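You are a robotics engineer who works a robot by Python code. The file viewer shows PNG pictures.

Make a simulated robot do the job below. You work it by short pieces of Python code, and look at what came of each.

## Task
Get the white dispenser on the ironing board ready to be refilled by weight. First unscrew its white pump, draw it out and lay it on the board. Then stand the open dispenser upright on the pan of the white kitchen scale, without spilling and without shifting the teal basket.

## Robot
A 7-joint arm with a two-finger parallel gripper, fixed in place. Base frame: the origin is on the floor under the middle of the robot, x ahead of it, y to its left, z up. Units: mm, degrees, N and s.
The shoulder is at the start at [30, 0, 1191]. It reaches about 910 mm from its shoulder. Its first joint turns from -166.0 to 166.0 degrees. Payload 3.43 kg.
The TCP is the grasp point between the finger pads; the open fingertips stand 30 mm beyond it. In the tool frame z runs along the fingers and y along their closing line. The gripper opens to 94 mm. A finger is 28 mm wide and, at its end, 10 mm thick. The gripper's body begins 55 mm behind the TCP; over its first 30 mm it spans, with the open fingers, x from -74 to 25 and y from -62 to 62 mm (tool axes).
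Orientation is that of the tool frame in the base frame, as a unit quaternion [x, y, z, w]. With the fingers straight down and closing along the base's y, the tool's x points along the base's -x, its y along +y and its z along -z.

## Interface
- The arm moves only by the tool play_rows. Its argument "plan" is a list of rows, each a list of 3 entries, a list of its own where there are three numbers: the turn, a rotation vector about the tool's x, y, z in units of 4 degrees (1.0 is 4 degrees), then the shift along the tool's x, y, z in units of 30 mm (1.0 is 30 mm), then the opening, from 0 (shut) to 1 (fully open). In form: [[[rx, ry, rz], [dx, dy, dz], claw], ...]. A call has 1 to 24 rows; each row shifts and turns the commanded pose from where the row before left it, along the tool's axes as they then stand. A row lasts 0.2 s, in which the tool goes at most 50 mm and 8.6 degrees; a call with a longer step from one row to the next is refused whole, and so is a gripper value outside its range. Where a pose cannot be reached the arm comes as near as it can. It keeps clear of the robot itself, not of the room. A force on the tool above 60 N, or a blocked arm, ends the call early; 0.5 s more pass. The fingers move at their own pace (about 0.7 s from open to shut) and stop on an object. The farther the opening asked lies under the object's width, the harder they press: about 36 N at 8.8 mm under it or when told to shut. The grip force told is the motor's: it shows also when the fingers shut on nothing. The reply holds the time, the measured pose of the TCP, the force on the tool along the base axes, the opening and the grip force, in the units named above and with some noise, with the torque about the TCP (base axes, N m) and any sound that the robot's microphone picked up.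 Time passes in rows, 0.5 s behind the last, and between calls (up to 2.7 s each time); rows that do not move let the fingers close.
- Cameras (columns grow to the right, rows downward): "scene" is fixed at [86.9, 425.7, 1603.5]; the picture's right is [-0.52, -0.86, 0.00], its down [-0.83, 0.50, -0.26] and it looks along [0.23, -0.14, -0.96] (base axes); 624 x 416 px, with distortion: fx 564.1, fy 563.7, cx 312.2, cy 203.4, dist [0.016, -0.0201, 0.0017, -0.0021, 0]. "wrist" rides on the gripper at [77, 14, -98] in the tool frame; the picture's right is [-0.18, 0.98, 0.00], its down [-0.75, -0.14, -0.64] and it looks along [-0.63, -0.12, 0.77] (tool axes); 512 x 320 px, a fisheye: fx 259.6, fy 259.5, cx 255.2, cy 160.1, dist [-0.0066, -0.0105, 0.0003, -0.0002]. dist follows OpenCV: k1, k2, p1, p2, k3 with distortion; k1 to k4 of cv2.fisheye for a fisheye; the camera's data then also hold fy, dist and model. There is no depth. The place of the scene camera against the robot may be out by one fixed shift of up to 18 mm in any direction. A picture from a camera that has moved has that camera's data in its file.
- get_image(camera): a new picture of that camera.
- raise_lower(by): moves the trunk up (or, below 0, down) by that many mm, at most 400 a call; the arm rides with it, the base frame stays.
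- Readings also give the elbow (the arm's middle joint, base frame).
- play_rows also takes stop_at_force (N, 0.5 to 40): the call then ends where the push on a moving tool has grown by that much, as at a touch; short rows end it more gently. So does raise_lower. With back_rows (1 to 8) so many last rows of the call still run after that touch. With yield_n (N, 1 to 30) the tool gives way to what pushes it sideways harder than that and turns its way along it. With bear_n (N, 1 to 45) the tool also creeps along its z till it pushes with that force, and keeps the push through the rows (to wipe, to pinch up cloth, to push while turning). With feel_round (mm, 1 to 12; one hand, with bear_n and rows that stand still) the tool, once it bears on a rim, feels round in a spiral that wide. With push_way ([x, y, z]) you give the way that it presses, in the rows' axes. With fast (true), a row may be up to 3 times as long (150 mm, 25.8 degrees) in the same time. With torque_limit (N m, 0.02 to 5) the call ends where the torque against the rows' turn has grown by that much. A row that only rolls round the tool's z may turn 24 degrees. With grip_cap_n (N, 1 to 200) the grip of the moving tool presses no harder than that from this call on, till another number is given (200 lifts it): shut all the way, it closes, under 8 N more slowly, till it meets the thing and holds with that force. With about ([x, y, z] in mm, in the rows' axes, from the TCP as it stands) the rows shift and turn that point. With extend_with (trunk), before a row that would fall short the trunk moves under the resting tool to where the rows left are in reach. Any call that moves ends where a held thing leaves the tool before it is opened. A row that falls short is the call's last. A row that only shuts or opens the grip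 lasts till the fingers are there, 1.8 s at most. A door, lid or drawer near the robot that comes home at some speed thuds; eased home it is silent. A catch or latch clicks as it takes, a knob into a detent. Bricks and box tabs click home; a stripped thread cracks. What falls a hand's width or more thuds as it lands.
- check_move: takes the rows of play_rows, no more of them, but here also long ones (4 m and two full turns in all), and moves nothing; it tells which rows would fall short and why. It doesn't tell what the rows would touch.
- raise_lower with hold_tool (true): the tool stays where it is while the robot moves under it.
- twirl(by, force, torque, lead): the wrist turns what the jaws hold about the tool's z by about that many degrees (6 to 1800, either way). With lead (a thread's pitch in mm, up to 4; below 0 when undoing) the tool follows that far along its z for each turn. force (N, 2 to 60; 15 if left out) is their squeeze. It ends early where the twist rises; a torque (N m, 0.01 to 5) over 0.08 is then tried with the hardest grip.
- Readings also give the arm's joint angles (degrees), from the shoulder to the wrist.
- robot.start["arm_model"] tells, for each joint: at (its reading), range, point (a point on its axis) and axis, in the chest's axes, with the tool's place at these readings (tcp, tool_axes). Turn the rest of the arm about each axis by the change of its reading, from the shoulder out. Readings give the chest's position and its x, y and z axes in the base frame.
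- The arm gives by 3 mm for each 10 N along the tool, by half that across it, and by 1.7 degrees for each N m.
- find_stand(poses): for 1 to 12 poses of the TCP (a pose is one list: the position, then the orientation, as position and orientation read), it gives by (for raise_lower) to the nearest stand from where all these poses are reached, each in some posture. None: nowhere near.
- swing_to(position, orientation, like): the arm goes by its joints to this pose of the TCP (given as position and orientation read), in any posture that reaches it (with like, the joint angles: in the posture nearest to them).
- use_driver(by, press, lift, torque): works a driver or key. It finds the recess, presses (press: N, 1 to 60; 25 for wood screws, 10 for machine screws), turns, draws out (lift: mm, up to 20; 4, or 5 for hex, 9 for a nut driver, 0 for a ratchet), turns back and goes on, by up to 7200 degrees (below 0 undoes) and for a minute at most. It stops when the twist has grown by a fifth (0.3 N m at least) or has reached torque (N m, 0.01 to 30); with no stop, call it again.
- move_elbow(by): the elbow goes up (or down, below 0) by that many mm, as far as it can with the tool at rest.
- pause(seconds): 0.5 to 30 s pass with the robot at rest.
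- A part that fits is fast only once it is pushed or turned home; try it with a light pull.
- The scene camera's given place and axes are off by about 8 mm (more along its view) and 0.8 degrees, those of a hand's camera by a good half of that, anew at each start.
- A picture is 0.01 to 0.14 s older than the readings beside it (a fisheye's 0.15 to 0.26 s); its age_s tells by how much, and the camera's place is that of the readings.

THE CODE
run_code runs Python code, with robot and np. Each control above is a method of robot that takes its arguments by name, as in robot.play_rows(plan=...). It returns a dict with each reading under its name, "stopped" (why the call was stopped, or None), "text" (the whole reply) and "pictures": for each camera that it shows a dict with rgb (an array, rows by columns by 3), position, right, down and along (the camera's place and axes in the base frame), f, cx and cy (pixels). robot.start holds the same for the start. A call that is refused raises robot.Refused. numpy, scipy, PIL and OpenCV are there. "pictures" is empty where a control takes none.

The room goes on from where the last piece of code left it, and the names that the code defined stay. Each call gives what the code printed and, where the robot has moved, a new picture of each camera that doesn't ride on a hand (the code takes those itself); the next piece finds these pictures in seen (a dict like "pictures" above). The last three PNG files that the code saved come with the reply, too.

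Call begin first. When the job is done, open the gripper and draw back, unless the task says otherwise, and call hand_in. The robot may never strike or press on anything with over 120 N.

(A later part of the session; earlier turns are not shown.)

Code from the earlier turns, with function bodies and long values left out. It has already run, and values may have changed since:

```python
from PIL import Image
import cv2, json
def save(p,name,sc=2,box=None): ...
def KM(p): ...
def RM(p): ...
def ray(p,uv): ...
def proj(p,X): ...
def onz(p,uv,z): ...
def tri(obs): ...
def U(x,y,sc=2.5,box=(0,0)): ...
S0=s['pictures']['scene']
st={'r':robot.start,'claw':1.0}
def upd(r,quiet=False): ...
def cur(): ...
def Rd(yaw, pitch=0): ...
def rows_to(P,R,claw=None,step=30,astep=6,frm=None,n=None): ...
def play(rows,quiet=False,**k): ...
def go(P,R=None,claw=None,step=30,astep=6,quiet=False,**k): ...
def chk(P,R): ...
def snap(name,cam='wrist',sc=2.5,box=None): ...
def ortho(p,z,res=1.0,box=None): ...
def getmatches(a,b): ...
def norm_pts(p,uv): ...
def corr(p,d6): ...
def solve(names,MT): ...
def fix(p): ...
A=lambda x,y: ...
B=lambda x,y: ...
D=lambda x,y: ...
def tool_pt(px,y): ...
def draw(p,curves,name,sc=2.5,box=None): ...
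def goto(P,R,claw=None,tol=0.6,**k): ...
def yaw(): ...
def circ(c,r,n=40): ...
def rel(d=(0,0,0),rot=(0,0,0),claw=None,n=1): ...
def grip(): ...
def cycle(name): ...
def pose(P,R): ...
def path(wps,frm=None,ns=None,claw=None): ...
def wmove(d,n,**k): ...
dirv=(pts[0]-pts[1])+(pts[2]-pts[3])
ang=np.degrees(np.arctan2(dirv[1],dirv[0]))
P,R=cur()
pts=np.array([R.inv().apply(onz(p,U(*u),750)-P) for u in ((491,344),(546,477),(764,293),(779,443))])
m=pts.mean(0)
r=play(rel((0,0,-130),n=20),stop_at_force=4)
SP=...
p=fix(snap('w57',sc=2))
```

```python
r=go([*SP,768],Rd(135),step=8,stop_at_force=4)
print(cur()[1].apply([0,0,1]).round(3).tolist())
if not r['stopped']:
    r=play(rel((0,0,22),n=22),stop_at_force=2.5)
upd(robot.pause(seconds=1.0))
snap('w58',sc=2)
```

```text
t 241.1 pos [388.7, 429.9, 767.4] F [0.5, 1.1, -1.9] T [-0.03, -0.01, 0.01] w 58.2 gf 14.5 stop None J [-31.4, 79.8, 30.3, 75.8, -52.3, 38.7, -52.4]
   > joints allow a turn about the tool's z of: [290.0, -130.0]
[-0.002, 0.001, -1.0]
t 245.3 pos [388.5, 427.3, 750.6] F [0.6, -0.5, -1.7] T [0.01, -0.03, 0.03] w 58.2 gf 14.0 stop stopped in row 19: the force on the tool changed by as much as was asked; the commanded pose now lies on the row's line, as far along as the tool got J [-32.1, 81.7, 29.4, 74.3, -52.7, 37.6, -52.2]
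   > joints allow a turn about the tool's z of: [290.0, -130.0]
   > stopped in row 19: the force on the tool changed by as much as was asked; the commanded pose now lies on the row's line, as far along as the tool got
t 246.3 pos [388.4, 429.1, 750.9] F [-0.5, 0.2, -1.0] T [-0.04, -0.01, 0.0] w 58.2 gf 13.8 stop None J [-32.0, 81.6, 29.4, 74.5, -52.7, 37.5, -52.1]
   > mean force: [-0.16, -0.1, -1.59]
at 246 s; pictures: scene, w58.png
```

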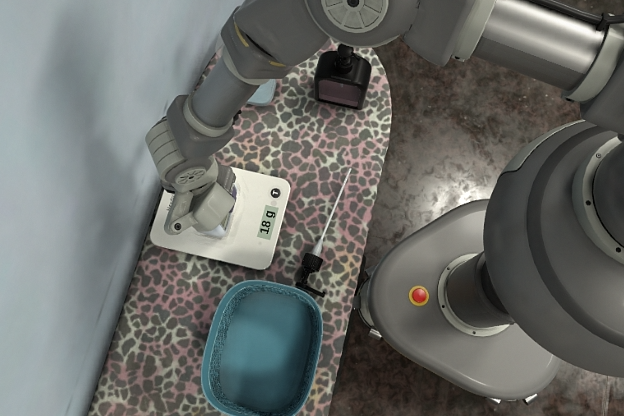

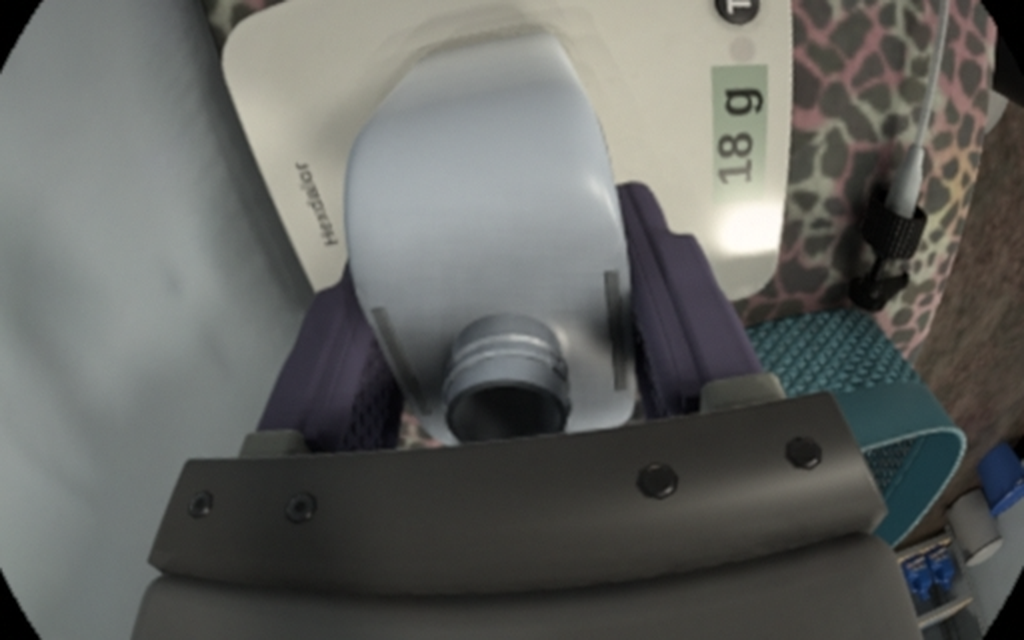

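```python
play(rel((0,0,0.7),n=2)+rel(n=4))
play(rel(claw=0.68)+rel(claw=0.68,n=2),quiet=True)
play(rel(claw=0.88)+rel(claw=0.88,n=2))
snap('w59',sc=2)
play(rel((0,0,-70),n=10),stop_at_force=3)
go([300,330,930],Rd(100),claw=1.0,step=20,astep=4)
upd(robot.pause(seconds=2))
snap('w60',sc=2.5)
```

```text
t 247.6 pos [388.4, 429.1, 750.9] F [-0.2, 0.8, -2.5] T [0.03, -0.02, 0.02] w 58.2 gf 14.1 stop None J [-32.0, 81.6, 29.4, 74.5, -52.7, 37.5, -52.1]
   > mean force: [0.22, -0.07, -2.12]
   > joints allow a turn about the tool's z of: [290.0, -130.0]
t 250.4 pos [387.9, 428.8, 749.8] F [-0.1, 0.5, -1.2] T [0.02, -0.02, 0.0] w 82.3 gf 0.1 stop None J [-32.1, 81.8, 29.4, 74.2, -52.6, 37.6, -52.3]
   > mean force: [0.02, 0.04, -0.15]
   > joints allow a turn about the tool's z of: [290.0, -130.0]
t 253.7 pos [388.2, 428.7, 820.4] F [1.5, -1.0, -0.3] T [-0.01, 0.0, -0.03] w 82.3 gf 0.2 stop None J [-30.1, 72.8, 31.5, 81.2, -50.3, 40.4, -52.2]
   > joints allow a turn about the tool's z of: [290.0, -130.0]
t 256.2 pos [299.8, 329.1, 929.3] F [0.4, 0.1, -0.2] T [0.0, 0.02, 0.0] w 94.1 gf 0.1 stop None J [-30.9, 44.6, 24.3, 117.3, -40.9, 26.6, -13.5]
   > joints allow a turn about the tool's z of: [280.0, -180.0]
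t 258.2 pos [299.8, 328.7, 929.8] F [-1.2, -0.1, 0.2] T [-0.02, -0.02, 0.0] w 94.1 gf 0.1 stop None J [-30.8, 44.6, 24.4, 117.3, -40.8, 26.7, -13.6]
   > mean force: [0.04, 0.3, 0.12]
at 258 s; pictures: scene, w59.png, w60.png
```

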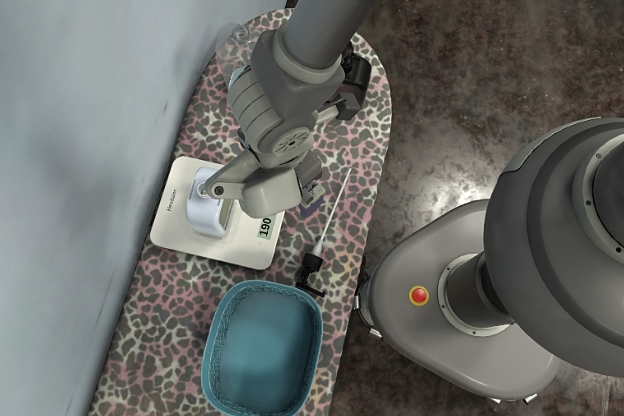

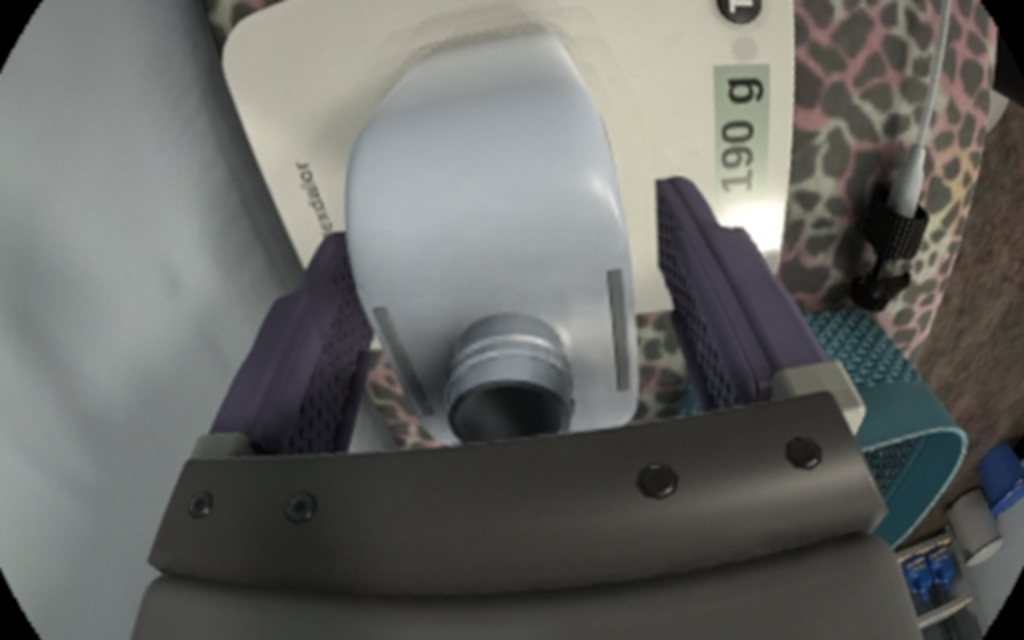

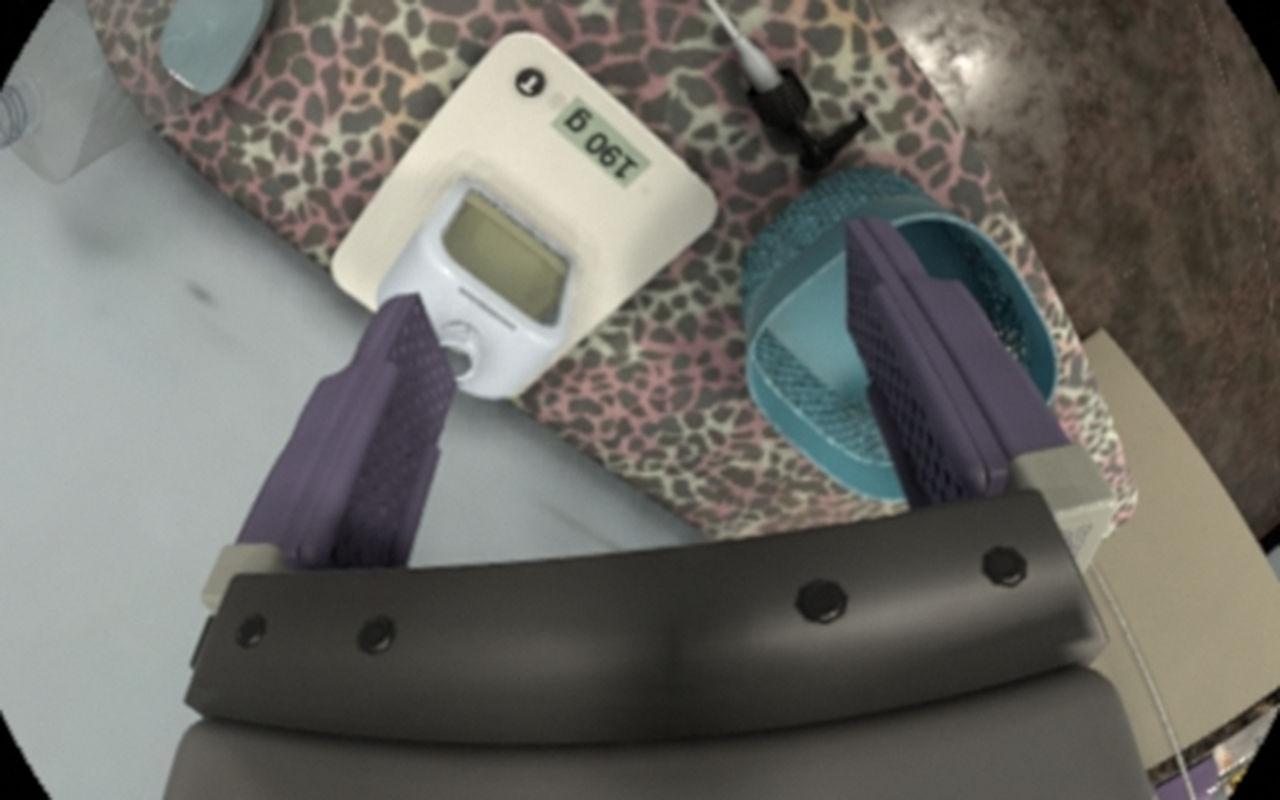

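```python
go([110,400,960],Rd(50),step=30,astep=6,quiet=True)
snap('w61',sc=2.5)
go([340,170,1020],Rd(0),step=30,astep=6)
S2=robot.get_image(camera='scene')['pictures']['scene']
a=np.asarray(S0['rgb']).astype(np.uint8);b=np.asarray(S2['rgb']).astype(np.uint8)
ga=cv2.cvtColor(a,cv2.COLOR_RGB2GRAY);gb=cv2.cvtColor(b,cv2.COLOR_RGB2GRAY)
ov=np.dstack([ga,gb,gb])
Image.fromarray(np.hstack([b[:,120:420],ov[:,120:420]])).resize((1500,1040),Image.LANCZOS).save('cmp.png')
```

```text
t 263.6 pos [340.7, 170.1, 1016.9] F [0.5, -0.3, -0.1] T [0.0, 0.02, 0.0] w 94.1 gf 0.0 stop None J [-22.4, 22.7, 6.9, 131.6, -5.7, 25.9, 34.1]
   > joints allow a turn about the tool's z of: [210.0, -260.0]
at 264 s; pictures: scene, w61.png, cmp.png
```

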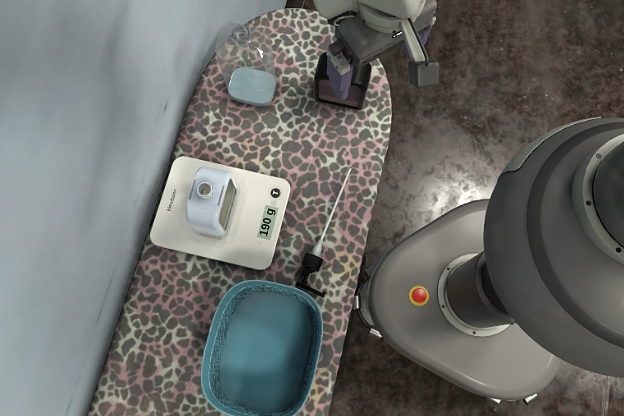

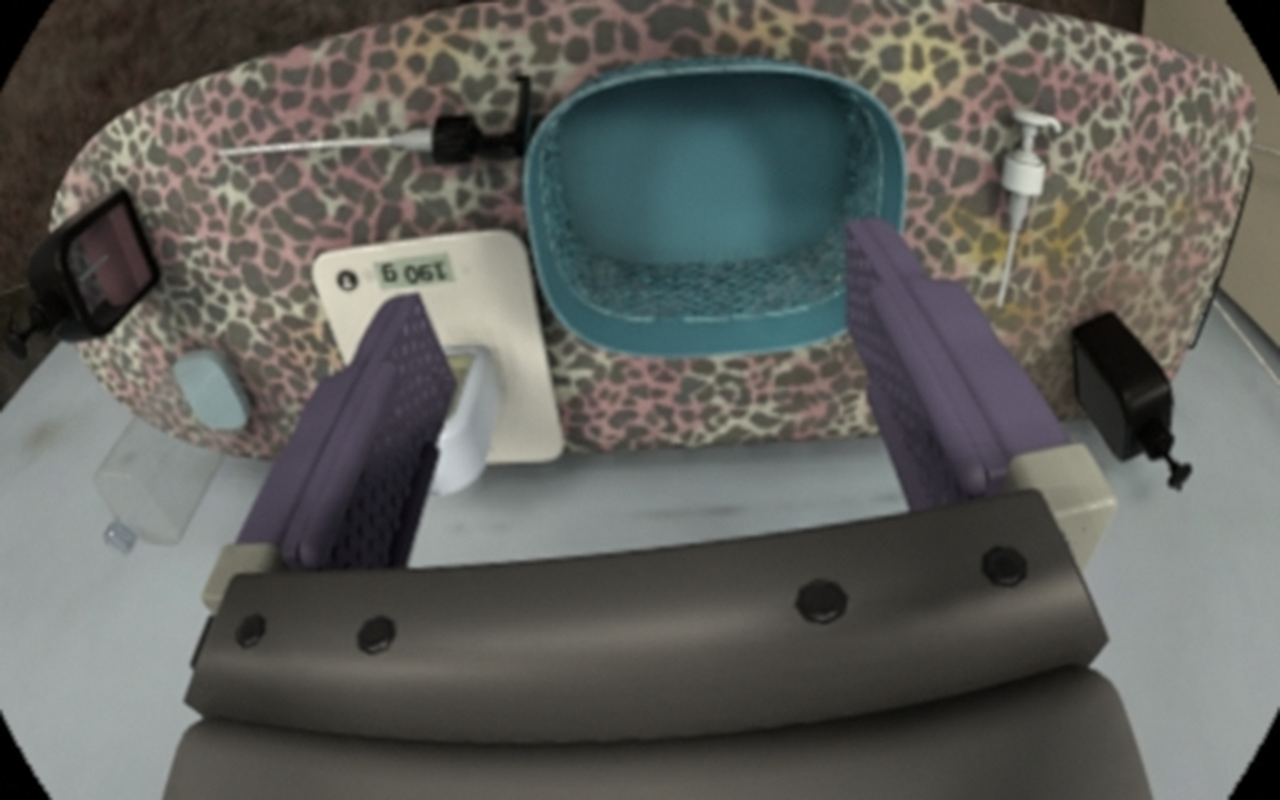

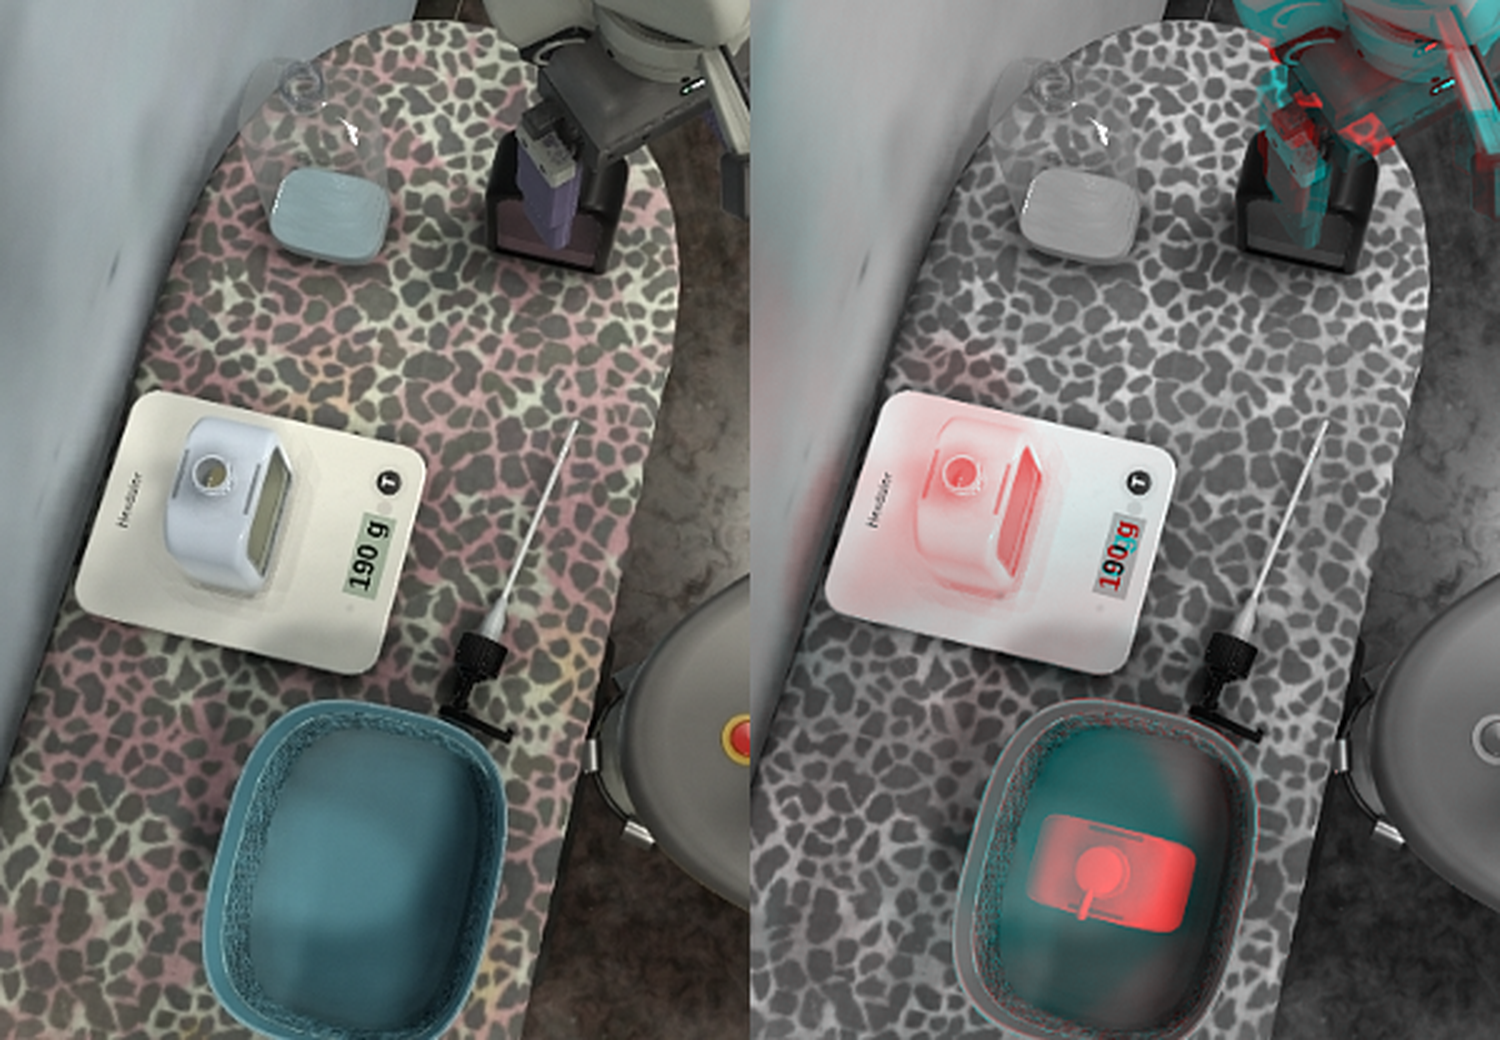

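Request:
hand_in()

```text
Handed in.
```

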